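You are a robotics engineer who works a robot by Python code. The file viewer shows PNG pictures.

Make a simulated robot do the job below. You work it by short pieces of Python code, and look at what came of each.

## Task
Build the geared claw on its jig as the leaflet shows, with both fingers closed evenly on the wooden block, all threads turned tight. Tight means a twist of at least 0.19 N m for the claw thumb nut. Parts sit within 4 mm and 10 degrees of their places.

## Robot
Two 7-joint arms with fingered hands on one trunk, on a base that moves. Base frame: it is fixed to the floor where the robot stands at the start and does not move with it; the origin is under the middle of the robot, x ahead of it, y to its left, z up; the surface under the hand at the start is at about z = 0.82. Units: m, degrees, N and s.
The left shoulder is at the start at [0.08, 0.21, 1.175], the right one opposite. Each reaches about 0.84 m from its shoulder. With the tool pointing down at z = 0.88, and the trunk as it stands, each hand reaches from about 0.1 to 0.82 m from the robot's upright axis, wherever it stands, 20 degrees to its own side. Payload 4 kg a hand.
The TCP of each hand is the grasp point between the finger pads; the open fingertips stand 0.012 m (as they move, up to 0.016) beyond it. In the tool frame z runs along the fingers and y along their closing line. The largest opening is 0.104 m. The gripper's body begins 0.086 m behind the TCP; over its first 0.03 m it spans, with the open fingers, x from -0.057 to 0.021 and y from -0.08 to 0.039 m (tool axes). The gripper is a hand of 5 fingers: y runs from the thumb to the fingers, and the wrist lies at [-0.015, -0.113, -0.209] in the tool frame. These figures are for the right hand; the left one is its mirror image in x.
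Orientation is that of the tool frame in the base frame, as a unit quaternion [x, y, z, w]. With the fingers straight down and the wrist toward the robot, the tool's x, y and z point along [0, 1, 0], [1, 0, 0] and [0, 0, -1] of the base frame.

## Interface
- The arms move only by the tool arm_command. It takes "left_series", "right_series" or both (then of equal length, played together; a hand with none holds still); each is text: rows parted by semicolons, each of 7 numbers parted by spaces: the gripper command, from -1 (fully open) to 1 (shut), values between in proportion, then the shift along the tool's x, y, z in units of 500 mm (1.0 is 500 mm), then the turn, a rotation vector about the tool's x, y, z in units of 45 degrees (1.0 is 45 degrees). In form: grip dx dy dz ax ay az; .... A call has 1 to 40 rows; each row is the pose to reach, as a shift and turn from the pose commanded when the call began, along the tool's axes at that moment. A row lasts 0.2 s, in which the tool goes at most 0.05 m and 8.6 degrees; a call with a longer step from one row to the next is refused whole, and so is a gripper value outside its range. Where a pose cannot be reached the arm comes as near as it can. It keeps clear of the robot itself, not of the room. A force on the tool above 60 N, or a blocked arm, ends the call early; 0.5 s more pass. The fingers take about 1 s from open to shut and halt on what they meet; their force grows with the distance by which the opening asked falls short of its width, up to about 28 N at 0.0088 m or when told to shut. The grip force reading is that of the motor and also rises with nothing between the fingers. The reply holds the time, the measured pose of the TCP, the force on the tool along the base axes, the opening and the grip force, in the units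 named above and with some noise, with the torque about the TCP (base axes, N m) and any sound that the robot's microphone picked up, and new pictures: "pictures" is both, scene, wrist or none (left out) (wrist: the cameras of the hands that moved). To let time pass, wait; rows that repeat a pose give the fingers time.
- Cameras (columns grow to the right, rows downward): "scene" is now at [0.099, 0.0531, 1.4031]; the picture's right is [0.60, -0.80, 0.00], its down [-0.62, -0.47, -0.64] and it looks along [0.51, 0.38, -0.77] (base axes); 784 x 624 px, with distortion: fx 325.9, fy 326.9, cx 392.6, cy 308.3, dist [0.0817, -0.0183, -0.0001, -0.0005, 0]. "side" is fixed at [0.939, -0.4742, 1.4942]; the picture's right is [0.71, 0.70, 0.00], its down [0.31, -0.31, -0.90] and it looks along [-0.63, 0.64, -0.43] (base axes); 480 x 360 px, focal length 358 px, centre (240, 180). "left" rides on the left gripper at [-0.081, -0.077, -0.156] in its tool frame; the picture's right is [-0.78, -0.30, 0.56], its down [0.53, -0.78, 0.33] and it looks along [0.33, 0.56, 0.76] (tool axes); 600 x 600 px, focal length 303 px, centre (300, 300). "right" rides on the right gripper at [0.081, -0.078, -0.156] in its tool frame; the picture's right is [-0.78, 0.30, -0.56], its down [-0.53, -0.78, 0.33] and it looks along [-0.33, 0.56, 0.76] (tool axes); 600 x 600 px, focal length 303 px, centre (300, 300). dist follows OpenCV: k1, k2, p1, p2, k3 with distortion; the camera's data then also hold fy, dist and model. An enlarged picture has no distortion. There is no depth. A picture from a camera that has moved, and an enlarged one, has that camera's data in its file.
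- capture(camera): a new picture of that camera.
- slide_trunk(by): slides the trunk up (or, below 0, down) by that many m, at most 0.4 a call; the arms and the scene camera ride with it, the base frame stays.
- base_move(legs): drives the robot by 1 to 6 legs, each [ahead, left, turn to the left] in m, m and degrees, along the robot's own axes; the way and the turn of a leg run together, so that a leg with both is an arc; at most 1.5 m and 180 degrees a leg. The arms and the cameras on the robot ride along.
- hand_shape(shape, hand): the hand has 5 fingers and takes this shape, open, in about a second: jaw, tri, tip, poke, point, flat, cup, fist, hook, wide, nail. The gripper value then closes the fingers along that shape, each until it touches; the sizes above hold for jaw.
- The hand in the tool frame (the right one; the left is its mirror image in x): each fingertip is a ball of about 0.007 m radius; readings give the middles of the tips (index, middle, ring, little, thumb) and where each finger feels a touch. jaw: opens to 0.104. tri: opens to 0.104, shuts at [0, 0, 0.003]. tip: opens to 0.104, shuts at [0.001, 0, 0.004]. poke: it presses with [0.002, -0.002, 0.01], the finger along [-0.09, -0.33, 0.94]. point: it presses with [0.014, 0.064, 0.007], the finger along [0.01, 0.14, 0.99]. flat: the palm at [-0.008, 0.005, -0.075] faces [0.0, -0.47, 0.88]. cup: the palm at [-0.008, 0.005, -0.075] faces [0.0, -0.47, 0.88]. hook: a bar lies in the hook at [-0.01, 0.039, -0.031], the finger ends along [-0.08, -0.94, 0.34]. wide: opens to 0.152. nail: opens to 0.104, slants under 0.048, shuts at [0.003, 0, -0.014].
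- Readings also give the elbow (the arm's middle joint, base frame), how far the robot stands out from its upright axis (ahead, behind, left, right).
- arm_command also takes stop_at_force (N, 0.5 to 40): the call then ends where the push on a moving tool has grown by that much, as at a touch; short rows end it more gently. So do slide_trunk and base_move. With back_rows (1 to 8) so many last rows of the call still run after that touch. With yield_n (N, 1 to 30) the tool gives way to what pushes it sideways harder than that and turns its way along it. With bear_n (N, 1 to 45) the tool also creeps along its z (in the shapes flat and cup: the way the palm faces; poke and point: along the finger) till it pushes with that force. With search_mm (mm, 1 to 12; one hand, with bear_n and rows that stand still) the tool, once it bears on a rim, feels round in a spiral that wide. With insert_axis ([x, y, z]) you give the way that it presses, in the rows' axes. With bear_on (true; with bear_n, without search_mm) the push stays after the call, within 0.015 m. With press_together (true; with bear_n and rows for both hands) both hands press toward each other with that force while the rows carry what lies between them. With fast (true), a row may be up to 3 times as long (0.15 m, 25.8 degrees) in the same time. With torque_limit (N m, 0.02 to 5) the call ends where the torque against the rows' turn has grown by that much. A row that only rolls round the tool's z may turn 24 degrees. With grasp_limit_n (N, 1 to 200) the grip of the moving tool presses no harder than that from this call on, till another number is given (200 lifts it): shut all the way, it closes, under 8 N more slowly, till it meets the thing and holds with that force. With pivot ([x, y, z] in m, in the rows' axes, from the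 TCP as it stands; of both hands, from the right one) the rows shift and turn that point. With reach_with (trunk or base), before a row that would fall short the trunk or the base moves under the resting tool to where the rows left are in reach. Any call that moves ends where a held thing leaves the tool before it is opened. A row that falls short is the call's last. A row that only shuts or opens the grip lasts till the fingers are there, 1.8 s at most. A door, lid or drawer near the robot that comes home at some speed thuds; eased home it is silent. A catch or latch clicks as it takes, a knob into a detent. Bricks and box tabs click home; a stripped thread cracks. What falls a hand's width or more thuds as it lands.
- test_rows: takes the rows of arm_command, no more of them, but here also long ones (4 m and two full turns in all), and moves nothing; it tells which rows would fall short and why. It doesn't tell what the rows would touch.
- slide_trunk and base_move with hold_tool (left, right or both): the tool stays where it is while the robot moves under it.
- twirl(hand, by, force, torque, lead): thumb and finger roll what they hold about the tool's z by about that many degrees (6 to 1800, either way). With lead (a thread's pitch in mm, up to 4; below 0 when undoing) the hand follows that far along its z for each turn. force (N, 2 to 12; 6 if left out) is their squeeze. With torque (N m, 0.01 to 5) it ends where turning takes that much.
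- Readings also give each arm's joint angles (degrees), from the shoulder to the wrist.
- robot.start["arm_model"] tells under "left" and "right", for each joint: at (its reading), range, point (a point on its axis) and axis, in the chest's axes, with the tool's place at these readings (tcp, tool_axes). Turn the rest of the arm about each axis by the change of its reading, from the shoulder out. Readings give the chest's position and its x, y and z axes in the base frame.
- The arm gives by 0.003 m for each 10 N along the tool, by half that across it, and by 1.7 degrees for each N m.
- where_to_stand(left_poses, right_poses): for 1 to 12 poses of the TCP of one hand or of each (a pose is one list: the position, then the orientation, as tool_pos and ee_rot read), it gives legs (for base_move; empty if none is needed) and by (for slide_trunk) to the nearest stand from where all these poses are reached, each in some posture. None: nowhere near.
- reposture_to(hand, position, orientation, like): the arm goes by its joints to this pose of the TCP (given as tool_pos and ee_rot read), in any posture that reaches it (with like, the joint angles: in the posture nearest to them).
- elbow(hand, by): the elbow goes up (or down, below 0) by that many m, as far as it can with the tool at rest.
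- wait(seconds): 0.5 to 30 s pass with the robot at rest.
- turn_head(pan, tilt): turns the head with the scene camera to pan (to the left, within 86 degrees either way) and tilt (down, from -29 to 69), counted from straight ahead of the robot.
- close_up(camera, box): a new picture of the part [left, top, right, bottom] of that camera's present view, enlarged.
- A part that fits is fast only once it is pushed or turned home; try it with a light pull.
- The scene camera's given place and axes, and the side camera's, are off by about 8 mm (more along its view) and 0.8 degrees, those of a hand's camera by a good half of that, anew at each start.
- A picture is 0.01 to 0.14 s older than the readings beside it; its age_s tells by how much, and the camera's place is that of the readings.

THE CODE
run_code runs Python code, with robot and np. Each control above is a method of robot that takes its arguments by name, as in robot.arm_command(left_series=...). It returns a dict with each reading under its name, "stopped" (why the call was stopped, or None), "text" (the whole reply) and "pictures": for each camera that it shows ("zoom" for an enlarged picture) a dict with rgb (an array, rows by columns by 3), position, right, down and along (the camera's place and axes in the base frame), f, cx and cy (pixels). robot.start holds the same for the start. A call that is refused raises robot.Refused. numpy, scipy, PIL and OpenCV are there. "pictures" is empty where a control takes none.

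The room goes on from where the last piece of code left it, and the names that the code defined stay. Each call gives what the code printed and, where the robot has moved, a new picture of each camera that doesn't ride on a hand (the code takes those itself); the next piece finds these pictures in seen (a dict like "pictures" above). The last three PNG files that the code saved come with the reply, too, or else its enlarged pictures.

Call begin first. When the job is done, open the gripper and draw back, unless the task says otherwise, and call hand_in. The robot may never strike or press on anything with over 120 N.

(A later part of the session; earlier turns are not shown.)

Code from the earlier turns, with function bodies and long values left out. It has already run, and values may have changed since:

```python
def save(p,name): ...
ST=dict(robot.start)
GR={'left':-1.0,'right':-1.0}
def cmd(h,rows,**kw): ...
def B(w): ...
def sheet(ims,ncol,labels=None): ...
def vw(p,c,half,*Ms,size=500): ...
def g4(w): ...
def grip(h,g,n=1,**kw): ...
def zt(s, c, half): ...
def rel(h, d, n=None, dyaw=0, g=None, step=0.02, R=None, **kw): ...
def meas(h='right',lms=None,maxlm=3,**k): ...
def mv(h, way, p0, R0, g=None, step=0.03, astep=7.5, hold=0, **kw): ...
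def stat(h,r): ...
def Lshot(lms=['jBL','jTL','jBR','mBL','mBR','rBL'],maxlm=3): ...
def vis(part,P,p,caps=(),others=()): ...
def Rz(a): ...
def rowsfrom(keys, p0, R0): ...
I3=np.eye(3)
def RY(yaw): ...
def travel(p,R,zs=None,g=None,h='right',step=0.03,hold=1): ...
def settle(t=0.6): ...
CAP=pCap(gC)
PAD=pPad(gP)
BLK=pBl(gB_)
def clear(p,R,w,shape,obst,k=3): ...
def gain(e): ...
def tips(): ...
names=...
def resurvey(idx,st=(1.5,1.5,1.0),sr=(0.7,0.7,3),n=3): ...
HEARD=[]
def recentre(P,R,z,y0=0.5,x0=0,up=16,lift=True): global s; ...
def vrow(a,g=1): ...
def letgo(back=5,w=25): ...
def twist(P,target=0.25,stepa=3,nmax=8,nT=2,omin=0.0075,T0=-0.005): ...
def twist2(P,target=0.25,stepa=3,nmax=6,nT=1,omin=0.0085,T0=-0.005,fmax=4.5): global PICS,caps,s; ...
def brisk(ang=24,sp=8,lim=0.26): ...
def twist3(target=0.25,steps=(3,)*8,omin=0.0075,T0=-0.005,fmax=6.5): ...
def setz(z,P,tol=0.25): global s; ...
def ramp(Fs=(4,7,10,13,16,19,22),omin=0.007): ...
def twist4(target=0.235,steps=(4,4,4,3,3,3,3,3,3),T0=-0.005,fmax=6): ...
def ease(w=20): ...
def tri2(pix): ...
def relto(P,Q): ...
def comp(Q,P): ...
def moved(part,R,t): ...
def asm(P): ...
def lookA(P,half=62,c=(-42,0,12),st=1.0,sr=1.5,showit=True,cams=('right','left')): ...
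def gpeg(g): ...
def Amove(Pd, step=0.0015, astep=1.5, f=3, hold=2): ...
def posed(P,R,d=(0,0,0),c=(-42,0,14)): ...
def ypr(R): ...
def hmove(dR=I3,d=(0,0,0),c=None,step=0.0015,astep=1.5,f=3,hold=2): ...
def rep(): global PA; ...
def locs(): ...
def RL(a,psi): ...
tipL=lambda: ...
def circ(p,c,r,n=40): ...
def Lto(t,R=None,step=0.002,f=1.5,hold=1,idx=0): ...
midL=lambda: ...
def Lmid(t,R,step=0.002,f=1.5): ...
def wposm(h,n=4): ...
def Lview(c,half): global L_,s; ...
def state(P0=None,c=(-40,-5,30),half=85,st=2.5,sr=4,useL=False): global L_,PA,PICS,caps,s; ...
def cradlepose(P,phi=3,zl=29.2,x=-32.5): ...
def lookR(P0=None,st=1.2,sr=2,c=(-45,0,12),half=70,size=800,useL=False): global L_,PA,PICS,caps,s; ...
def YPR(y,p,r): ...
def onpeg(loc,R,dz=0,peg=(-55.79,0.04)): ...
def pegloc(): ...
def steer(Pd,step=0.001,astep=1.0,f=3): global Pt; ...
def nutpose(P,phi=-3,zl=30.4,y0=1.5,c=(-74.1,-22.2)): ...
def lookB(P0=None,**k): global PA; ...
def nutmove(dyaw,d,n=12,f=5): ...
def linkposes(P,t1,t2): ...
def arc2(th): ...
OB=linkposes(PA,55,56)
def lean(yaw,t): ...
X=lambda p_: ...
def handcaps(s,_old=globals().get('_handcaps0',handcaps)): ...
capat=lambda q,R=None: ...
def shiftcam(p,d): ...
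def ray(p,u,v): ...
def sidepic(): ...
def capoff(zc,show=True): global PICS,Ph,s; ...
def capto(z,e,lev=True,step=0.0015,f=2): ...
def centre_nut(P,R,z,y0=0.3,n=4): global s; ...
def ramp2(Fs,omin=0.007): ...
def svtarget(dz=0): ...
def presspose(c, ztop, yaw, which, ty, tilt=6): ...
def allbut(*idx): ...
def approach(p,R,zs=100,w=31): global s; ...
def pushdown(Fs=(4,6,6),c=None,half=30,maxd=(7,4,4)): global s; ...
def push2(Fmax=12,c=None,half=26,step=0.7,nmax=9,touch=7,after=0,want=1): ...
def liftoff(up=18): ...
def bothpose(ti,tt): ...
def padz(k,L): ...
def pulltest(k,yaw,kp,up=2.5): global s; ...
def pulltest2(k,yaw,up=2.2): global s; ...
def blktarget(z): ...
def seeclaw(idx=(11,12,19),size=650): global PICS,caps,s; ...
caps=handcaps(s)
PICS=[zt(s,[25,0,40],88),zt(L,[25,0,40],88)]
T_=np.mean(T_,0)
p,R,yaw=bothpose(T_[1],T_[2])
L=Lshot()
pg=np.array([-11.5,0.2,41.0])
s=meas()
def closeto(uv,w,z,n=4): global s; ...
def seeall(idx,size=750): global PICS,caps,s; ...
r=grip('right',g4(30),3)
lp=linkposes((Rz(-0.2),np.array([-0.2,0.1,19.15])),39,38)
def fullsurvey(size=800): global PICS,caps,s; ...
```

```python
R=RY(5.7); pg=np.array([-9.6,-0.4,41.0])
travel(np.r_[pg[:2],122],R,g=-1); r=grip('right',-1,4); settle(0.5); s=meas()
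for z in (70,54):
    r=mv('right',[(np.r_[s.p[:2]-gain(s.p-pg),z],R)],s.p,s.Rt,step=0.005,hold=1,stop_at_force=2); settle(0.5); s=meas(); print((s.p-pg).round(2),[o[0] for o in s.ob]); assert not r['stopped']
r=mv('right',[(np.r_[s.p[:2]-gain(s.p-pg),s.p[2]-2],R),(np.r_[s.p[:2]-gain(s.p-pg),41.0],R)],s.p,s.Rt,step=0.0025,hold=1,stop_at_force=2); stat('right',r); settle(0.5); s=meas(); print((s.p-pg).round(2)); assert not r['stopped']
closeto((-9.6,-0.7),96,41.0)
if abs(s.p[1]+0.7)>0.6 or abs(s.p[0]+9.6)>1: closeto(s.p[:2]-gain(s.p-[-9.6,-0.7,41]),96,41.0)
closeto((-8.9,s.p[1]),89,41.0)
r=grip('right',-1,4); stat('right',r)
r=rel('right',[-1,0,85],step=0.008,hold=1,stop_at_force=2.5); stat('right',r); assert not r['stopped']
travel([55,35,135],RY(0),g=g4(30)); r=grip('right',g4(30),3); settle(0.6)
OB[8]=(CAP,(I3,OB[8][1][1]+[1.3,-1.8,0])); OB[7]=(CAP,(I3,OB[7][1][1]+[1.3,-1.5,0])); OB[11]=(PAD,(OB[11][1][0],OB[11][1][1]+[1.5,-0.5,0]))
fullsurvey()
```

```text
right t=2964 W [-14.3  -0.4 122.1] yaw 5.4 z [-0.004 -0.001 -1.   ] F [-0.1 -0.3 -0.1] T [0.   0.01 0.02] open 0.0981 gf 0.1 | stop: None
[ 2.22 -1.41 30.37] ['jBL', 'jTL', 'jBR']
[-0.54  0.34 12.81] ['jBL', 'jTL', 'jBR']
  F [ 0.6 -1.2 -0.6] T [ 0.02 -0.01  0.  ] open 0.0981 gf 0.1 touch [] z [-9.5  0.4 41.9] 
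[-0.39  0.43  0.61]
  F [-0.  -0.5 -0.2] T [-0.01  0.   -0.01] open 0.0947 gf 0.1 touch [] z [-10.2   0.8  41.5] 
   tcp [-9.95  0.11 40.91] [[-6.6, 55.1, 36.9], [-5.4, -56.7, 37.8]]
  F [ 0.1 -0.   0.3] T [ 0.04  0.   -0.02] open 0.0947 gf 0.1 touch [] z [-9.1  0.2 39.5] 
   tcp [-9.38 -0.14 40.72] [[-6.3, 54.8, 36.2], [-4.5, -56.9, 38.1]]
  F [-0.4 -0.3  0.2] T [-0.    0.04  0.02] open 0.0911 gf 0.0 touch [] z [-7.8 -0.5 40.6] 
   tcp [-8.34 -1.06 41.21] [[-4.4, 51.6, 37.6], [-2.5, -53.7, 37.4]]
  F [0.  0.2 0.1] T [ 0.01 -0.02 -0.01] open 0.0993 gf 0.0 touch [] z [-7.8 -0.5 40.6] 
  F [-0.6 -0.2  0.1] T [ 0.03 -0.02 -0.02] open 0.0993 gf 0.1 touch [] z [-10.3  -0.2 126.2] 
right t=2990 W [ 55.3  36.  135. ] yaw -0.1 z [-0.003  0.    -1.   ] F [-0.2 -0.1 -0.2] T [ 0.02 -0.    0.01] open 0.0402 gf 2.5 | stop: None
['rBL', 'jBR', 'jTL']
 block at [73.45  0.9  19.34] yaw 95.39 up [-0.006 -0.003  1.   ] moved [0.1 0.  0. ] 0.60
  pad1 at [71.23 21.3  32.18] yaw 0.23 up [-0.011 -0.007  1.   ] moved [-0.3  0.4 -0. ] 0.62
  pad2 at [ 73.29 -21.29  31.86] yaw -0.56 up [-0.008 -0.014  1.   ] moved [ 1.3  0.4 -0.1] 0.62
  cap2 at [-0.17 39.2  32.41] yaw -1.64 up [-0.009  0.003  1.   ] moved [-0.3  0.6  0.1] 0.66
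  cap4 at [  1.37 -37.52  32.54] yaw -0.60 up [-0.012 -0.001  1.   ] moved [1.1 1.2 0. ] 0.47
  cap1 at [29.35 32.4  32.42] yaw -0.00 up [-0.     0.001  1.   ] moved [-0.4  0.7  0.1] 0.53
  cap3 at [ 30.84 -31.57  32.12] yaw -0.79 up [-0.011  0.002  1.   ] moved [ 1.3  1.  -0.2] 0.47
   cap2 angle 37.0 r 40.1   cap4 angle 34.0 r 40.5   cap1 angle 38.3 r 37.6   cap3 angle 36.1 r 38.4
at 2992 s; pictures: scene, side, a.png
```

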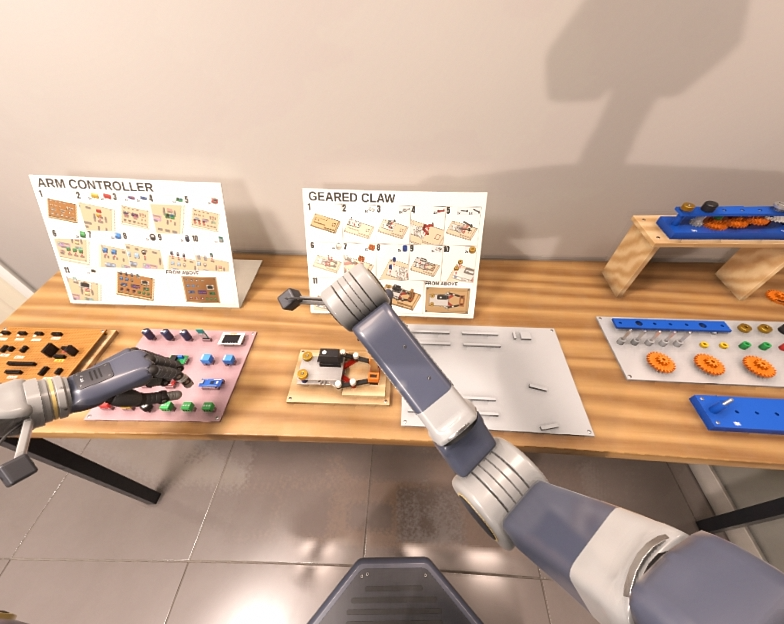

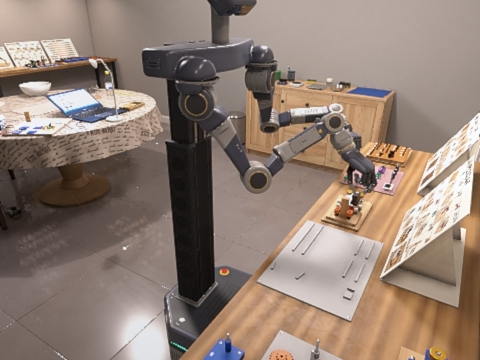

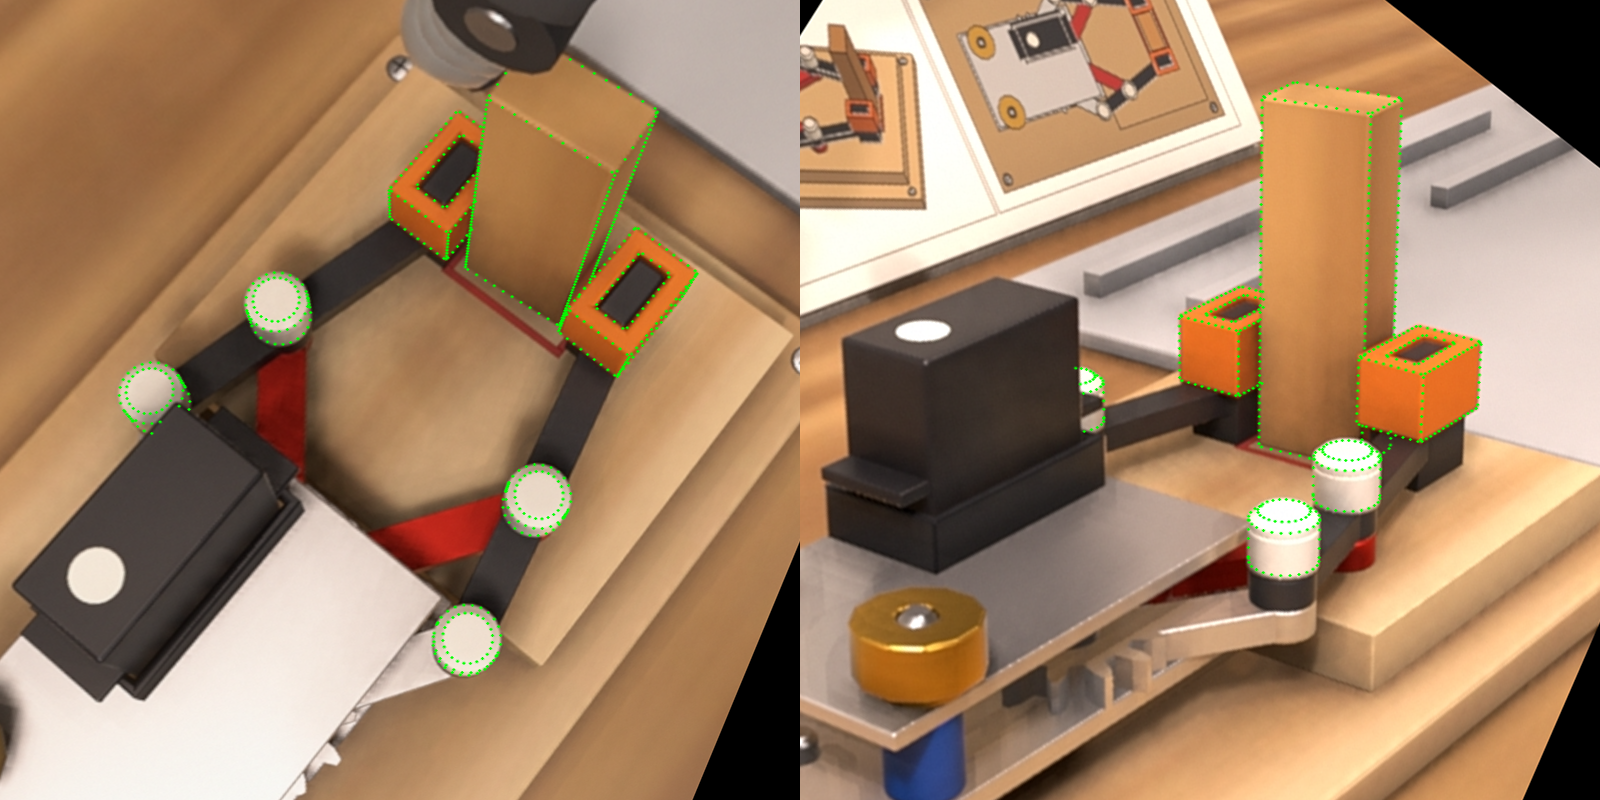

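```python
pg=np.array([-8.6,-1.0,41.0])
travel(np.r_[pg[:2],122],R,g=-1); r=grip('right',-1,4); settle(0.5); s=meas()
for z in (70,54):
    r=mv('right',[(np.r_[s.p[:2]-gain(s.p-pg),z],R)],s.p,s.Rt,step=0.005,hold=1,stop_at_force=2); settle(0.5); s=meas(); print((s.p-pg).round(2),[o[0] for o in s.ob]); assert not r['stopped']
r=mv('right',[(np.r_[s.p[:2]-gain(s.p-pg),s.p[2]-2],R),(np.r_[s.p[:2]-gain(s.p-pg),41.0],R)],s.p,s.Rt,step=0.0025,hold=1,stop_at_force=2); stat('right',r); settle(0.5); s=meas(); print((s.p-pg).round(2)); assert not r['stopped']
closeto((-8.6,-1.0),95,41.0)
def midV():
    T_=[]
    for i in range(3): r=settle(0.5); T_.append(tips()[1])
    return (s.p+s.Rt@np.mean(T_,0))
m=midV(); print('middle tip',m.round(2))
d=m[1]-50.4
r=rel('right',[0.5,-(d-0.4),0],n=4,hold=2,stop_at_force=3); r=settle(0.5); stat('right',r); s=meas(); m=midV(); print('middle tip',m.round(2),s.p.round(2))
r=grip('right',-1,4); stat('right',r)
r=rel('right',[-1,1.5,85],step=0.008,hold=1,stop_at_force=2.5); stat('right',r); assert not r['stopped']
travel([55,35,135],RY(0),g=g4(30)); r=grip('right',g4(30),3); settle(0.6)
fullsurvey()
```

```text
right t=2993 W [ -8.3  -1.8 120.5] yaw 5.6 z [ 0.01  -0.002 -1.   ] F [ 0.5 -0.3  0.9] T [-0.02 -0.04  0.01] open 0.097 gf 0.0 | stop: None
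[-0.42 -1.13 30.41] ['jBL', 'jTL', 'jBR']
[-0.23  0.01 13.03] ['jBL', 'jTL', 'jBR']
  F [-0.7 -0.2  0.6] T [-0.01 -0.01  0.02] open 0.097 gf 0.1 touch [] z [-9.8 -0.7 40.7] 
[-0.2  -0.39  0.18]
  F [ 0.4  0.3 -0.4] T [-0.04 -0.01  0.02] open 0.0962 gf 0.0 touch [] z [-7.9 -0.2 41.7] 
   tcp [-7.75 -1.37 40.48] [[-3.3, 53.5, 36.8], [-2.4, -55.9, 37.9]]
middle tip [-3.34 53.54 36.82]
  F [ 0.1 -0.1  0.2] T [-0.04 -0.04  0.01] open 0.0961 gf 0.0 touch [] z [-8.1 -3.  39.5] 
middle tip [-3.07 51.36 36.32] [-7.47 -3.55 40.02]
  F [ 0.1 -0.  -0. ] T [-0.   -0.02  0.01] open 0.1034 gf 0.1 touch [] z [-8.1 -3.  39.5] 
  F [-0.3  1.1  0.3] T [0.01 0.03 0.01] open 0.1034 gf 0.1 touch [] z [ -8.3  -2.2 125. ] 
right t=3015 W [ 54.   35.7 135.7] yaw 0.0 z [-0.004 -0.001 -1.   ] F [0.2 0.3 0.5] T [-0.02  0.01  0.01] open 0.0356 gf 2.2 | stop: None
['rBL', 'jTL', 'jBR']
 block at [73.46  0.91 19.36] yaw 95.29 up [-0.007 -0.003  1.   ] moved [0. 0. 0.] 0.60
  pad1 at [71.44 21.3  32.23] yaw 0.70 up [-0.012 -0.007  1.   ] moved [0.2 0.  0.1] 0.63
  pad2 at [ 73.3  -21.33  31.87] yaw -0.56 up [-0.009 -0.013  1.   ] moved [ 0. -0.  0.] 0.63
  cap2 at [-0.16 38.54 32.43] yaw -3.49 up [-0.009  0.004  1.   ] moved [ 0.  -0.7  0. ] 0.66
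  cap4 at [  1.35 -37.54  32.58] yaw -0.53 up [-0.013 -0.001  1.   ] moved [-0. -0.  0.] 0.52
  cap1 at [29.49 32.1  32.47] yaw -0.01 up [-0.001  0.001  1.   ] moved [ 0.1 -0.3  0.1] 0.52
  cap3 at [ 30.86 -31.55  32.31] yaw -0.42 up [-0.02  -0.005  1.   ] moved [0.  0.  0.2] 0.51
   cap2 angle 36.2 r 39.7   cap4 angle 34.0 r 40.5   cap1 angle 37.8 r 37.6   cap3 angle 36.1 r 38.4
at 3017 s; pictures: scene, side, a.png
```

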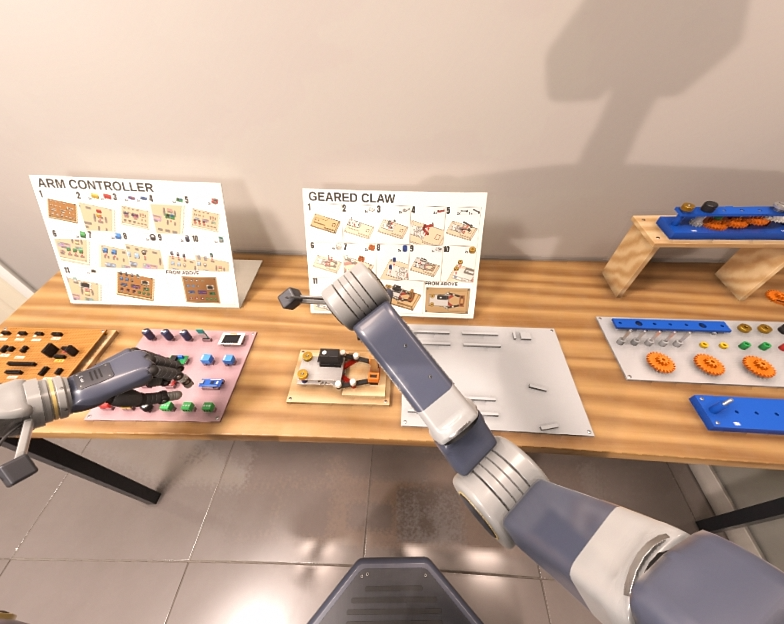

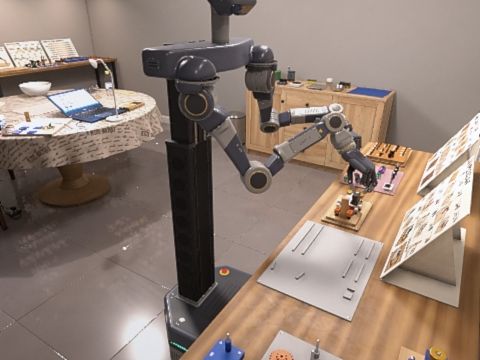

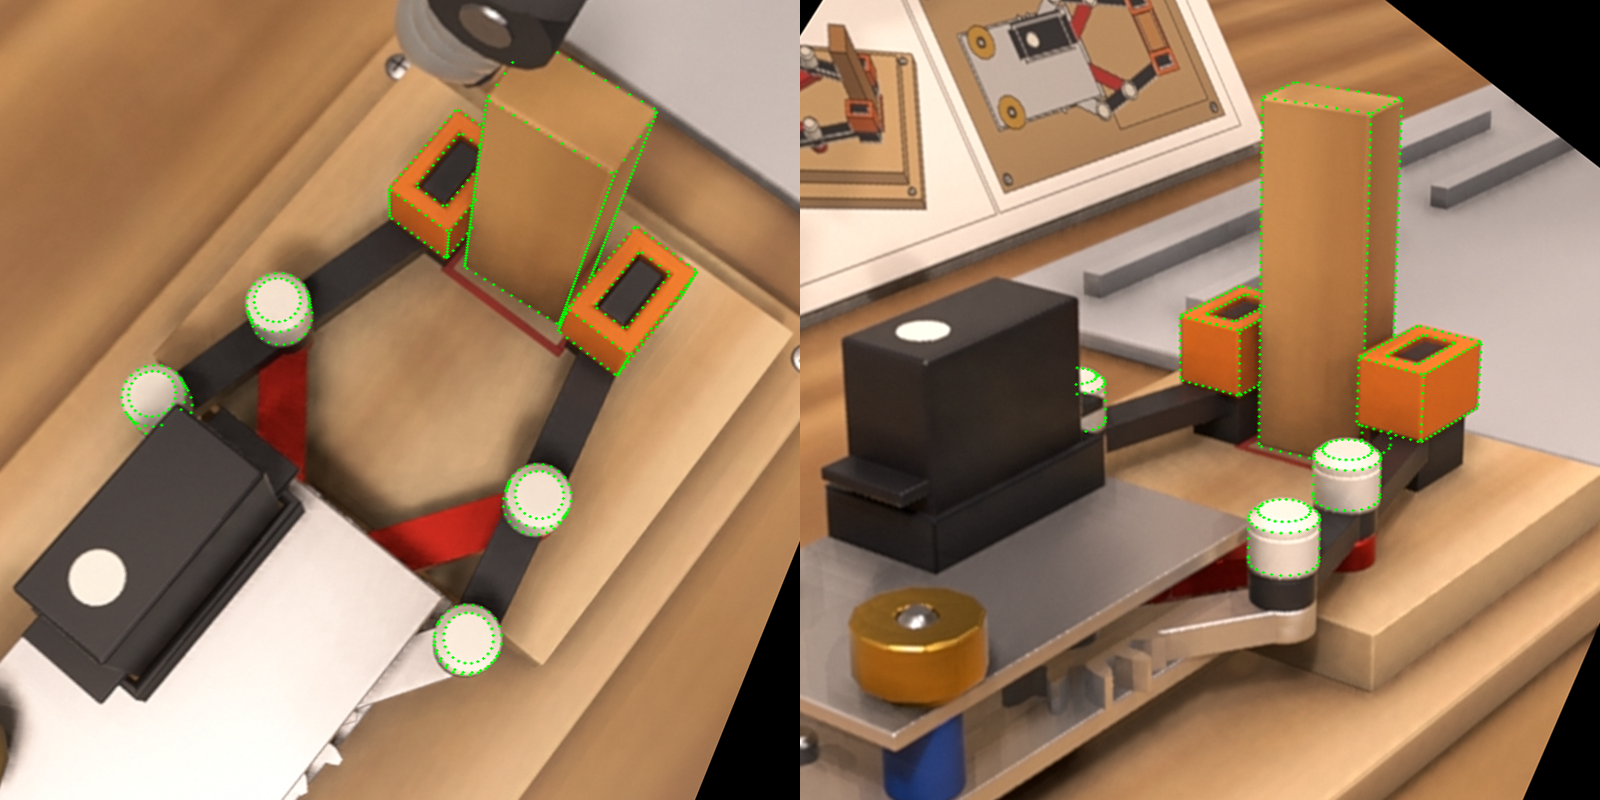

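```python
R=lean(0,-6); pg=np.array([72.3,0.2,43.3])
for dz in (0,10,20,30): print(dz,clear(pg+[0,0,dz],R,74,'tri',allbut(5,6),3))
travel(np.r_[pg[:2],130],R,g=g4(74)); r=grip('right',g4(74),4); settle(0.5); s=meas()
for z in (108,78,56,43.3):
    r=mv('right',[(np.r_[s.p[:2]-gain(s.p-pg),s.p[2]-2],R),(np.r_[s.p[:2]-gain(s.p-pg),z],R)],s.p,s.Rt,step=0.004 if z>50 else 0.0025,hold=1,stop_at_force=2); settle(0.5); s=meas(); print((s.p-pg).round(2),[o[0] for o in s.ob],ST['right_opening']); assert not r['stopped']
closeto(s.p[:2]-gain(s.p-pg),61,43.3)
seeclaw()
```

```text
0 [('pad2', 7.5), ('pad1', 8.5), ('block', 9.4)]
10 [('pad2', 7.4), ('pad1', 8.6), ('block', 12.5)]
20 [('pad2', 7.2), ('pad1', 8.7), ('block', 14.1)]
30 [('pad1', 13.8), ('block', 14.2), ('pad2', 15.7)]
right t=3018 W [ 71.9   0.3 128.9] yaw 0.1 z [-0.107 -0.006 -0.994] F [-0.9  0.1  0.7] T [-0.01  0.02  0.01] open 0.0737 gf 0.2 | stop: None
[ 0.21 -0.28 64.71] ['rTL', 'mBL', 'jTL'] 0.0738
[ 0.06 -0.22 34.31] ['rTL', 'mBL', 'jTL'] 0.0738
[ 0.01  0.25 12.75] ['rTL', 'mBL', 'jTL'] 0.0738
[ 0.28 -0.62  0.37] ['rTL', 'mBL'] 0.0738
  F [-0.1 -0.4  0.3] T [-0.03  0.03 -0.01] open 0.0599 gf 0.0 touch [] z [72.5  2.3 42.2] 
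   tcp [72.3   0.71 42.6 ] [[80.8, 37.8, 37.6], [72.2, -37.1, 39.7]]
  pad1 at [71.41 21.35 32.19] yaw 0.77 up [-0.013 -0.007  1.   ] moved [-0.   0.1 -0. ] 0.63
  pad2 at [ 73.01 -20.08  32.02] yaw 0.77 up [-0.015 -0.003  1.   ] moved [-0.3  1.2  0.1] 0.60
 block at [73.45  1.12 19.38] yaw 95.45 up [-0.002 -0.005  1.   ] moved [-0.   0.2  0. ] 0.66
   tcp [72.29  0.71 42.61] open 0.0599 [[9.1, 38.9, 3.8], [-8.7, 37.2, 3.8], [-0.5, -37.8, 3.2]]
at 3030 s; pictures: scene, side, a.png
```

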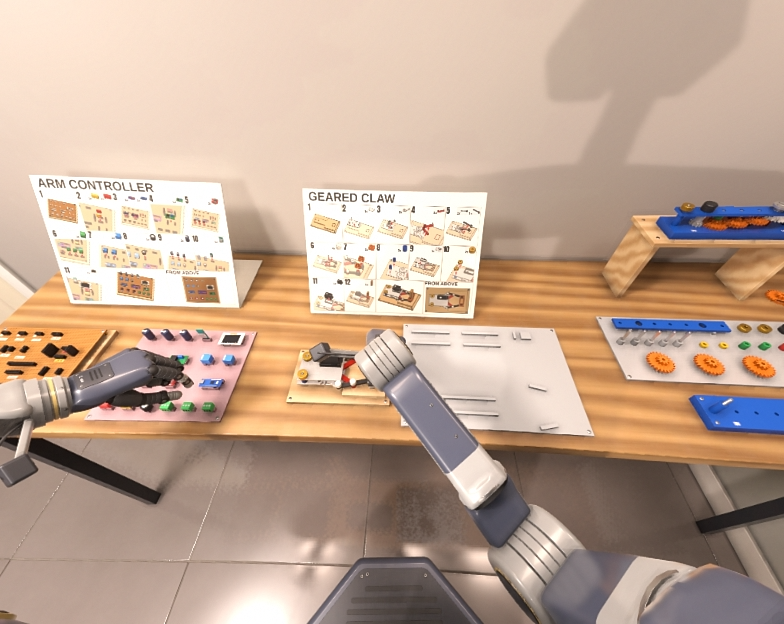

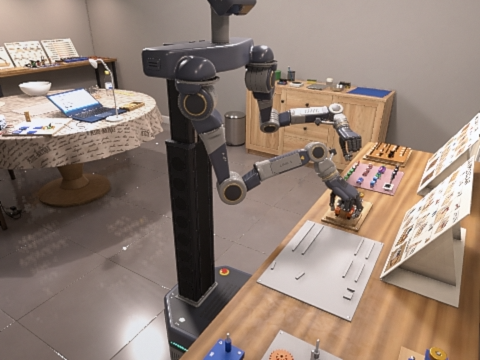

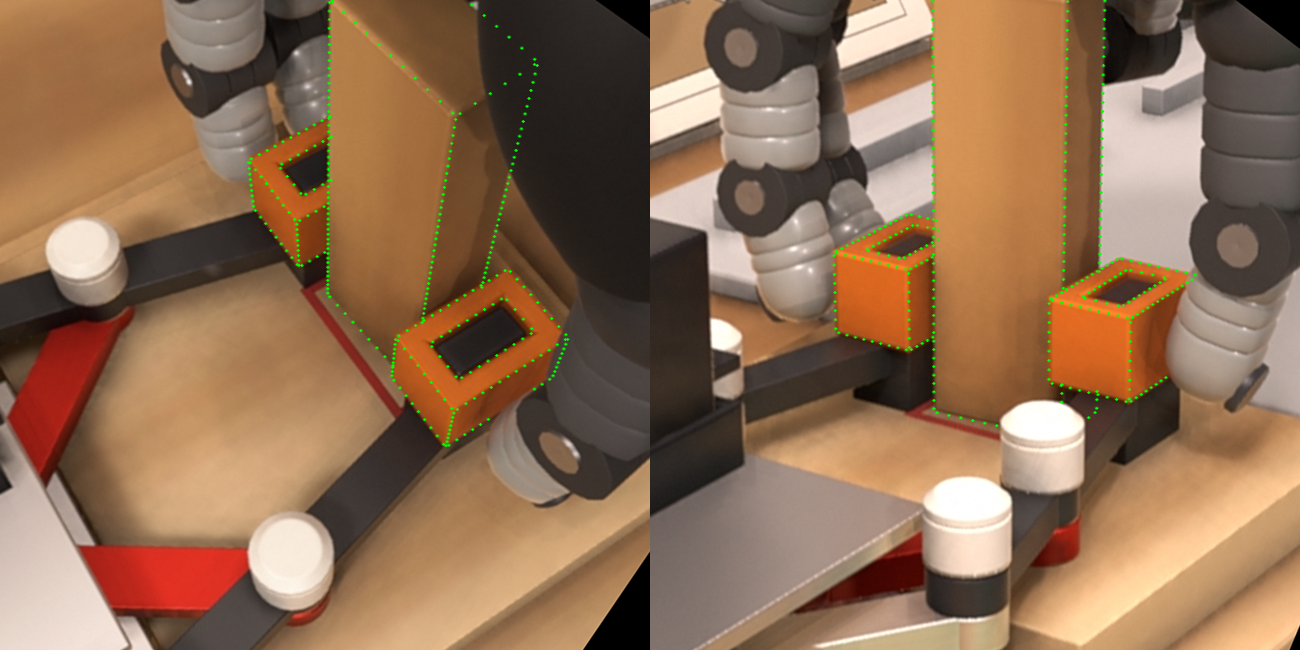

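```python
closeto((72.3,-0.6),57,42.9)
seeclaw()
r=grip('right',g4(52),4,grasp_limit_n=4); r=settle(0.5); stat('right',r)
r=grip('right',g4(47),4,grasp_limit_n=4); r=settle(0.7); stat('right',r)
OB[11]=(PAD,(Rz(-0.5),np.array([71.5,19.6,32.1]))); OB[19]=(BLK,(Rz(90.5),np.array([73.4,0.1,19.35])))
seeclaw()
```

```text
F [-0.2 -0.   0.1] T [-0.02  0.    0.03] open 0.0571 gf 0.0 touch [] z [72.4  0.  43.6] 
   tcp [72.07 -0.53 43.54] [[80.2, 35.1, 39.4], [71.1, -37.4, 41.4]]
  pad1 at [70.94 20.15 32.24] yaw -0.14 up [-0.015 -0.007  1.   ] moved [-0.5 -1.2  0. ] 0.62
  pad2 at [ 72.76 -20.2   32.11] yaw 0.82 up [-0.016 -0.002  1.   ] moved [-0.2 -0.1  0.1] 0.63
 block at [73.01 -0.05 19.52] yaw 94.61 up [-0.004 -0.006  1.   ] moved [-0.4 -1.2  0.1] 0.66
   tcp [72.07 -0.53 43.54] open 0.0571 [[8.9, 36.4, 4.1], [-8.7, 35.6, 3.2], [0.9, -36.9, 2.3]]
  F [ 0.   0.  -0.2] T [ 0.03  0.   -0.05] open 0.0528 gf 0.1 touch [(0, [8.5, 27.6, 4.7]), (4, [-0.1, -27.9, 2.8])] z [72.4  0.1 43.6] 
  F [ 0.1  0.1 -0.5] T [ 0.02 -0.01 -0.03] open 0.0508 gf 4.1 touch [(0, [9.8, 27.0, 3.9]), (1, [-8.5, 26.7, 4.1]), (4, [0.3, -28.1, 2.0])] z [72.4  0.  43.9] 
  pad1 at [72.07 18.55 32.66] yaw 0.17 up [-0.02  -0.017  1.   ] moved [ 0.6 -1.1  0.6] 0.63
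  pad2 at [ 72.6  -21.08  32.13] yaw -0.61 up [-0.013 -0.018  1.   ] moved [-0.2 -0.9  0. ] 0.66
 block at [74.   -0.77 19.5 ] yaw 90.86 up [-0.002 -0.015  1.   ] moved [ 0.6 -0.9  0.1] 0.64
   tcp [72.47 -0.55 43.74] open 0.0508 [[8.7, 32.2, 4.6], [-9.2, 31.7, 4.8], [-0.4, -33.9, 2.9]]
at 3036 s; pictures: scene, side, a.png
```

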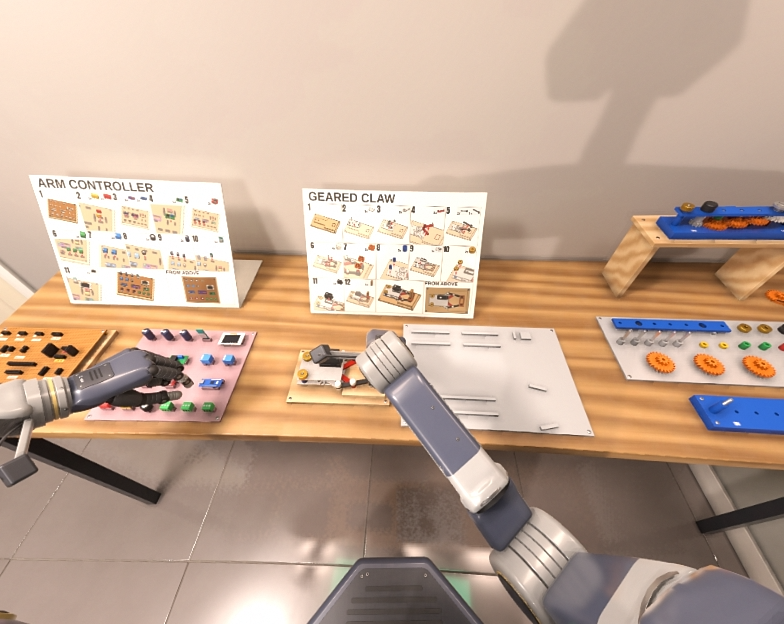

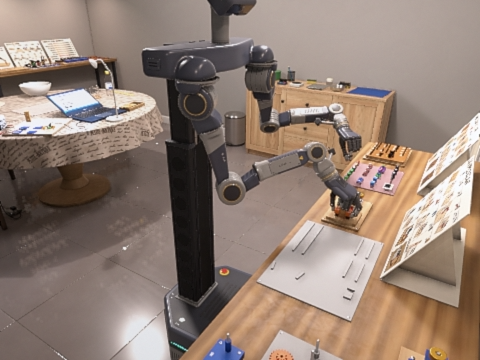

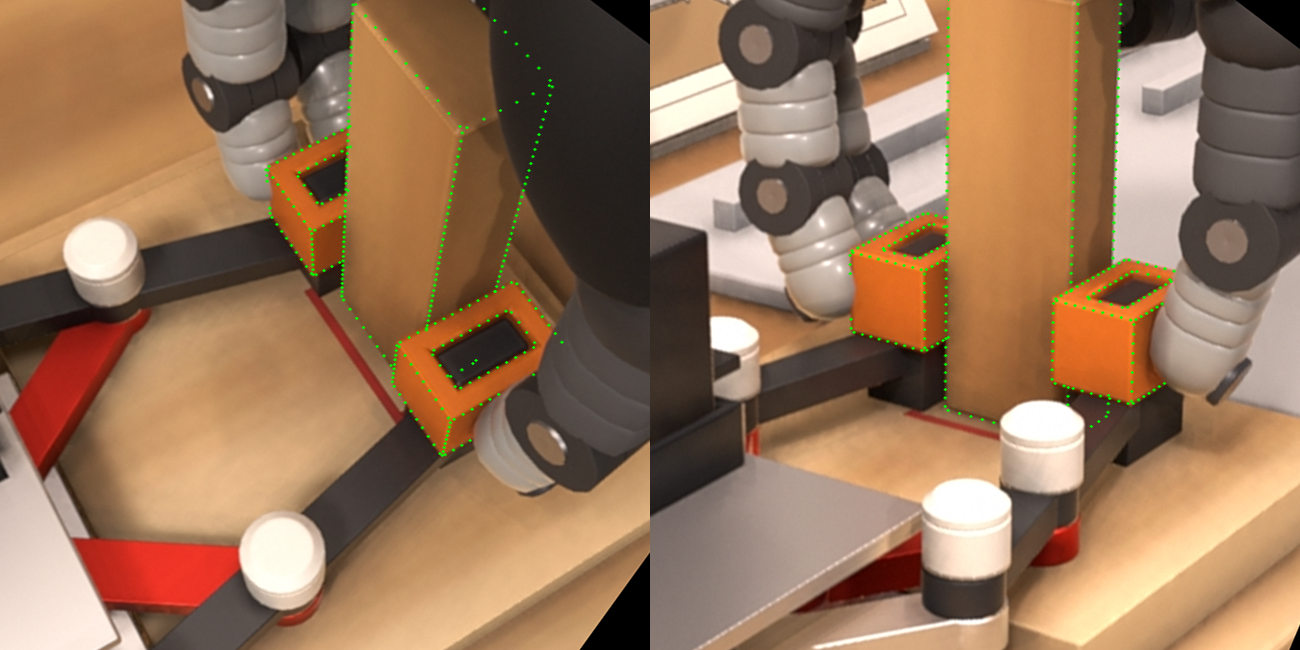

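```python
r=rel('right',[0,0.8,-0.3],n=2,hold=3); r=settle(0.7); stat('right',r)
for k in (11,12,19): OB[k]=(OB[k][0],(OB[k][1][0],OB[k][1][1]+[0,1.0,0]))
seeclaw(); print('mid of pads',((OB[11][1][1]+OB[12][1][1])/2).round(2))
```

```text
F [ 0.1 -0.   0.6] T [-0.05 -0.01 -0.01] open 0.0508 gf 4.0 touch [(0, [9.3, 27.0, 4.3]), (1, [-8.7, 26.4, 4.9]), (4, [-0.4, -27.9, 2.6])] z [72.5 -0.  43.5] 
  pad1 at [72.11 18.56 32.36] yaw 0.05 up [-0.018 -0.016  1.   ] moved [ 0.  -1.  -0.3] 0.65
  pad2 at [ 72.59 -21.04  32.07] yaw -0.53 up [-0.009 -0.018  1.   ] moved [-0.  -1.  -0.1] 0.65
 block at [74.09 -0.76 19.34] yaw 90.87 up [-0.001 -0.011  1.   ] moved [ 0.1 -1.  -0.2] 0.64
   tcp [72.56 -0.57 43.3 ] open 0.0508 [[8.7, 32.2, 4.6], [-9.2, 31.7, 4.8], [-0.4, -33.9, 2.9]]
mid of pads [72.35 -1.24 32.21]
at 3038 s; pictures: scene, side, a.png
```

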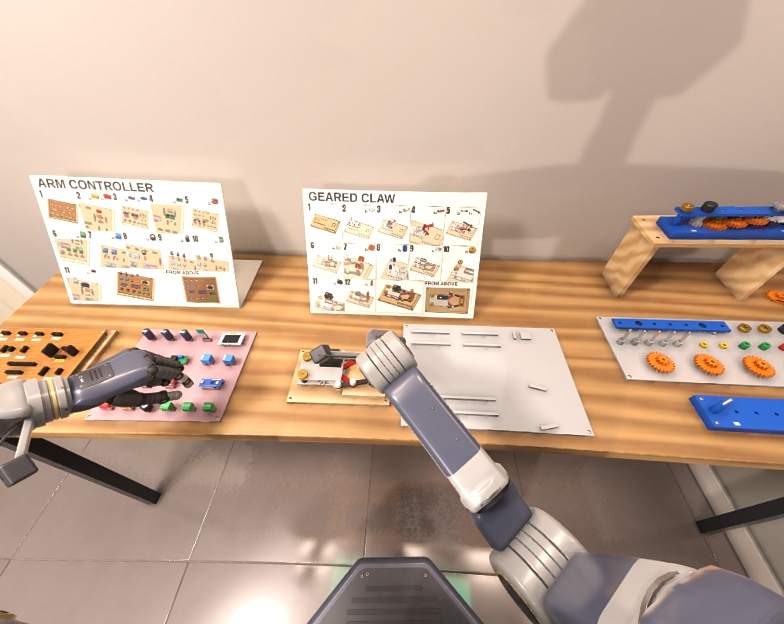

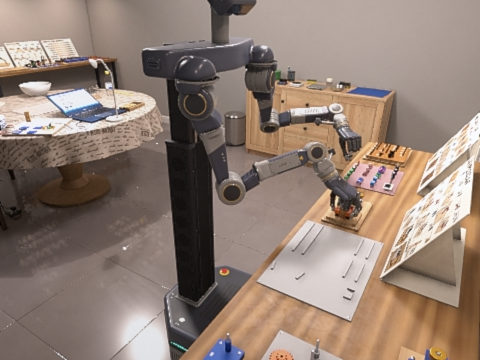

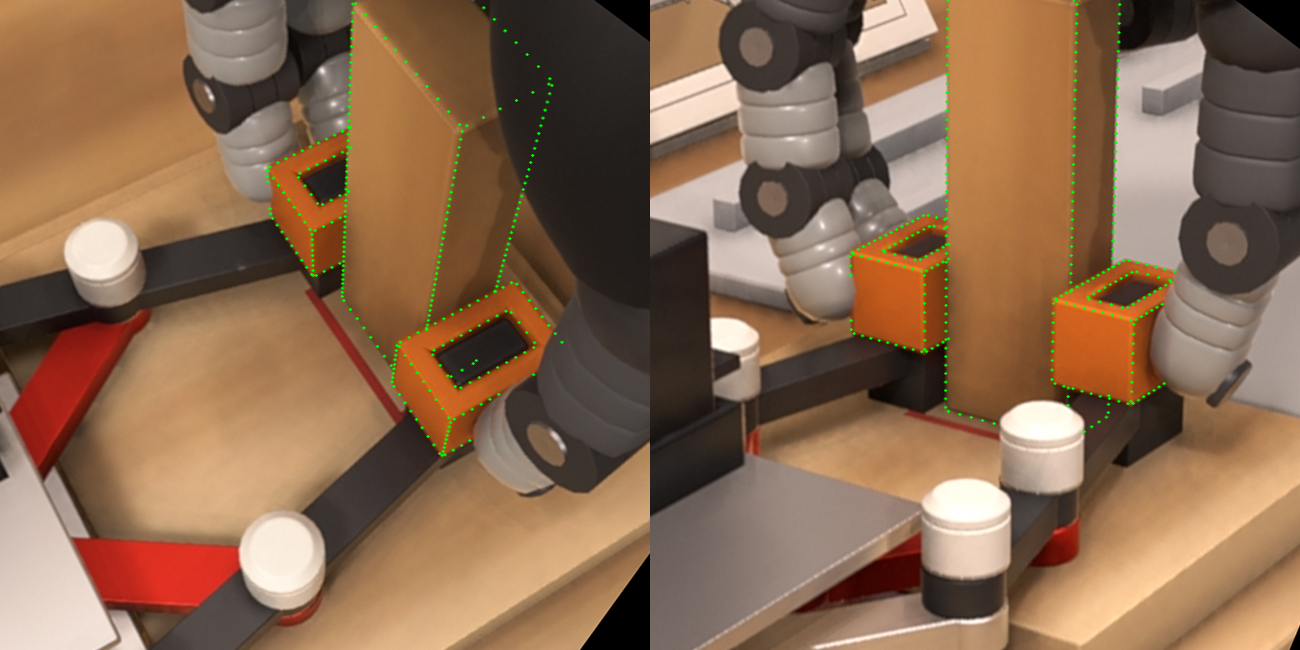

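```python
r=rel('right',[-0.2,0.7,0.2],n=2,hold=3); r=settle(0.7); stat('right',r)
for k in (11,12,19): OB[k]=(OB[k][0],(OB[k][1][0],OB[k][1][1]+[0,0.7,0]))
seeclaw(); print('mid of pads',((OB[11][1][1]+OB[12][1][1])/2).round(2))
```

```text
F [ 0.9  0.1 -0.6] T [ 0.    0.02 -0.03] open 0.0507 gf 4.2 touch [(0, [9.5, 27.0, 3.8]), (1, [-9.0, 26.1, 4.2]), (4, [-0.1, -26.2, 1.7])] z [71.4  1.1 43.6] 
  pad1 at [71.32 19.42 32.52] yaw 0.29 up [-0.013 -0.006  1.   ] moved [-0.8  0.2  0.2] 0.59
  pad2 at [ 72.12 -20.09  32.43] yaw 0.15 up [-0.011 -0.005  1.   ] moved [-0.5  0.3  0.4] 0.68
 block at [73.2  -0.26 19.66] yaw 91.10 up [-0.005 -0.003  1.   ] moved [-0.9 -0.2  0.3] 0.63
   tcp [71.63  0.32 43.73] open 0.0507 [[9.2, 32.9, 4.2], [-9.5, 32.9, 4.1], [-0.4, -33.9, 2.9]]
mid of pads [71.72 -0.33 32.47]
at 3040 s; pictures: scene, side, a.png
```

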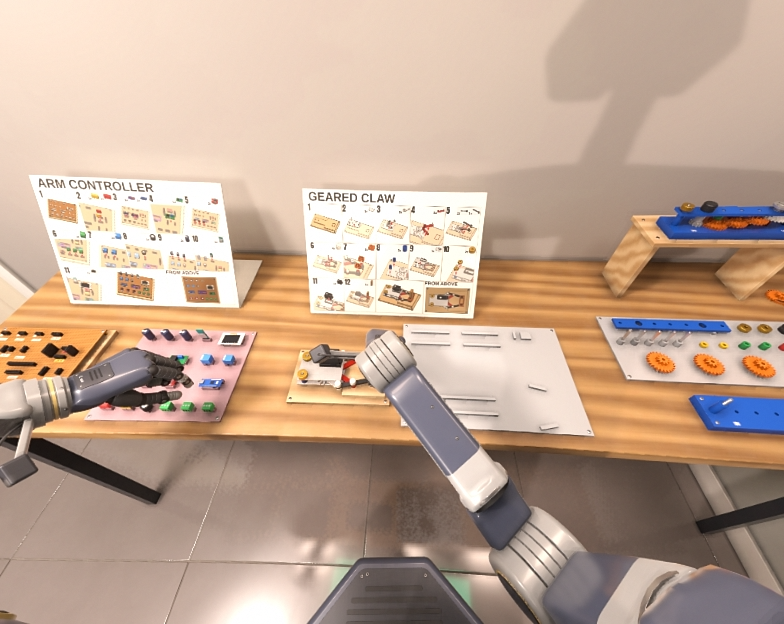

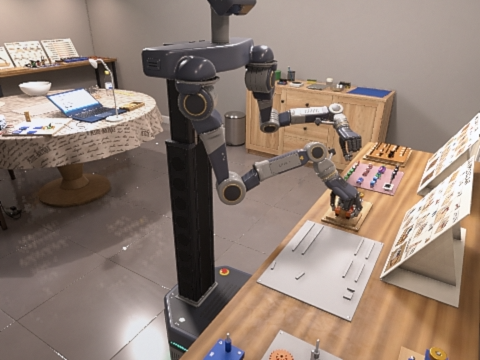

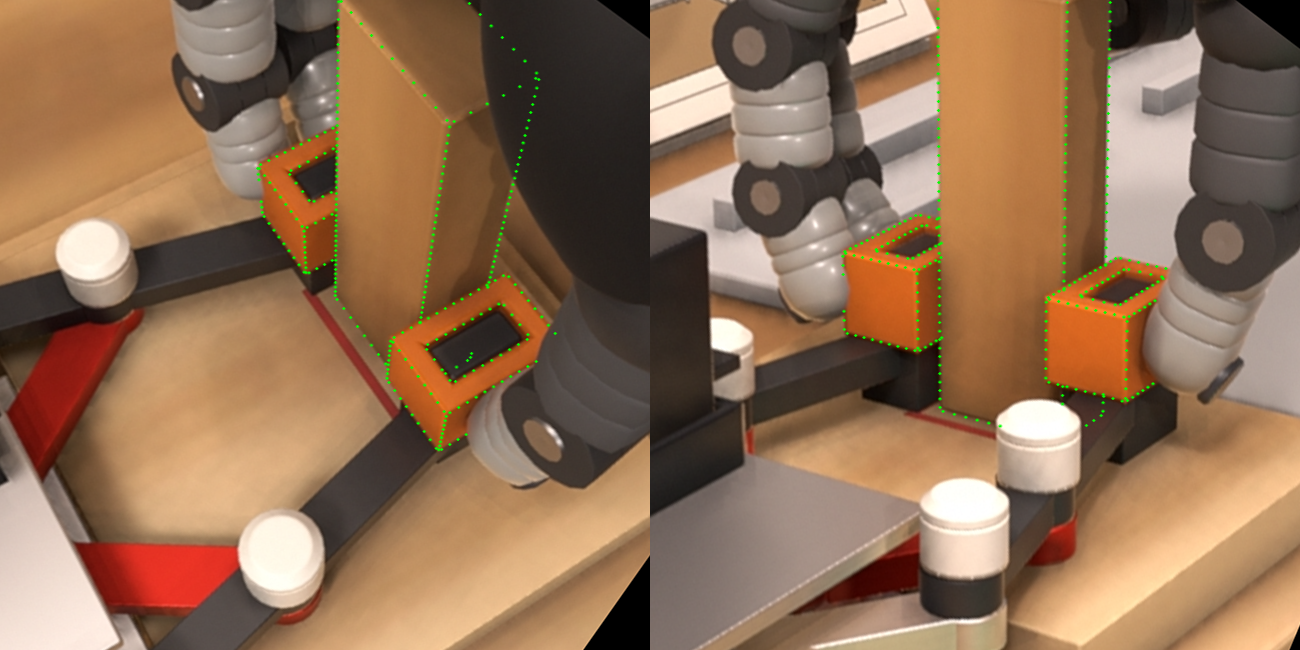

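```python
r=rel('right',[0.15,0,-0.45],n=1,hold=3); r=settle(0.6); stat('right',r)
for lim in (3,2,1): r=grip('right',GR['right'],3,grasp_limit_n=lim); stat('right',r)
for w in (57,63,74): r=grip('right',g4(w),4); stat('right',r)
r=rel('right',[0,0,88],step=0.006,hold=1,stop_at_force=2.5); stat('right',r); assert not r['stopped']
travel([55,35,138],RY(0),g=g4(30)); r=grip('right',g4(30),3); settle(1.0)
fullsurvey(); print('pads',OB[11][1][1].round(2),OB[12][1][1].round(2),HEARD[-1:])
```

```text
F [0.7 0.2 0.6] T [ 0.01 -0.03  0.04] open 0.051 gf 3.7 touch [(0, [8.5, 26.9, 3.9]), (1, [-9.3, 27.2, 3.8]), (4, [-0.5, -27.8, 2.7])] z [71.6  1.  43. ] 
  F [0.5 0.3 0.6] T [ 0.   -0.03  0.  ] open 0.051 gf 3.4 touch [(0, [9.2, 26.7, 4.0]), (1, [-8.1, 27.0, 4.7]), (4, [-0.3, -27.4, 3.0])] z [71.7  1.  43.1] 
  F [0.4 0.2 0.8] T [-0.01  0.    0.01] open 0.0511 gf 1.8 touch [(0, [9.0, 26.9, 4.3]), (1, [-9.0, 27.1, 4.5]), (4, [0.6, -28.9, 2.3])] z [71.6  1.  43.2] 
  F [0.6 0.4 0.5] T [ 0.01 -0.02 -0.01] open 0.0517 gf 1.4 touch [(0, [9.3, 27.2, 4.0]), (1, [-8.4, 26.7, 3.7]), (4, [-0.1, -27.9, 2.8])] z [71.6  1.  43.2] 
  F [-0.1  0.2  0.3] T [-0.   -0.02  0.  ] open 0.0567 gf 0.1 touch [] z [71.3  1.3 42.5] 
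  F [-0.1 -0.1 -0.1] T [-0.02  0.04 -0.01] open 0.0621 gf 0.1 touch [] z [71.3  1.3 42.5] 
  F [-0.   0.2  0. ] T [0.   0.01 0.02] open 0.0745 gf 0.0 touch [] z [71.3  1.3 42.5] 
  F [ 0.7 -0.9  1.2] T [ 0.01 -0.02  0.04] open 0.0745 gf 0.0 touch [] z [ 71.7   0.7 130.3] 
right t=3053 W [ 56.4  36.3 138.4] yaw 0.1 z [ 0.  0. -1.] F [-0.1  0.1  0.3] T [-0.    0.03  0.02] open 0.0357 gf 0.4 | stop: None
['jBR', 'jTL', 'jTR']
 block at [73.5  -0.41 19.27] yaw 90.96 up [-0.007 -0.004  1.   ] moved [ 0.3 -0.1 -0.4] 0.58
  pad1 at [71.64 19.3  32.29] yaw -0.06 up [-0.012 -0.004  1.   ] moved [ 0.3 -0.1 -0.2] 0.67
  pad2 at [ 72.46 -20.06  31.96] yaw 0.07 up [-0.011 -0.021  1.   ] moved [ 0.3  0.  -0.5] 0.61
  cap2 at [ 0.33 37.67 32.43] yaw -3.57 up [-0.009  0.005  1.   ] moved [ 0.5 -0.9  0. ] 0.64
  cap4 at [  0.81 -37.57  32.5 ] yaw -1.50 up [-0.017  0.004  1.   ] moved [-0.5 -0.  -0.1] 0.54
  cap1 at [30.32 30.28 32.55] yaw -0.01 up [-0.001  0.002  1.   ] moved [ 0.8 -1.8  0.1] 0.51
  cap3 at [ 30.79 -30.73  32.29] yaw 1.19 up [-0.025 -0.007  1.   ] moved [-0.1  0.8 -0. ] 0.49
   cap2 angle 34.8 r 39.6   cap4 angle 34.5 r 40.0   cap1 angle 34.8 r 37.1   cap3 angle 35.2 r 37.9
pads [71.64 19.3  32.29] [ 72.46 -20.06  31.96] [(2752.5, 'snap')]
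at 3055 s; pictures: scene, side, a.png
```

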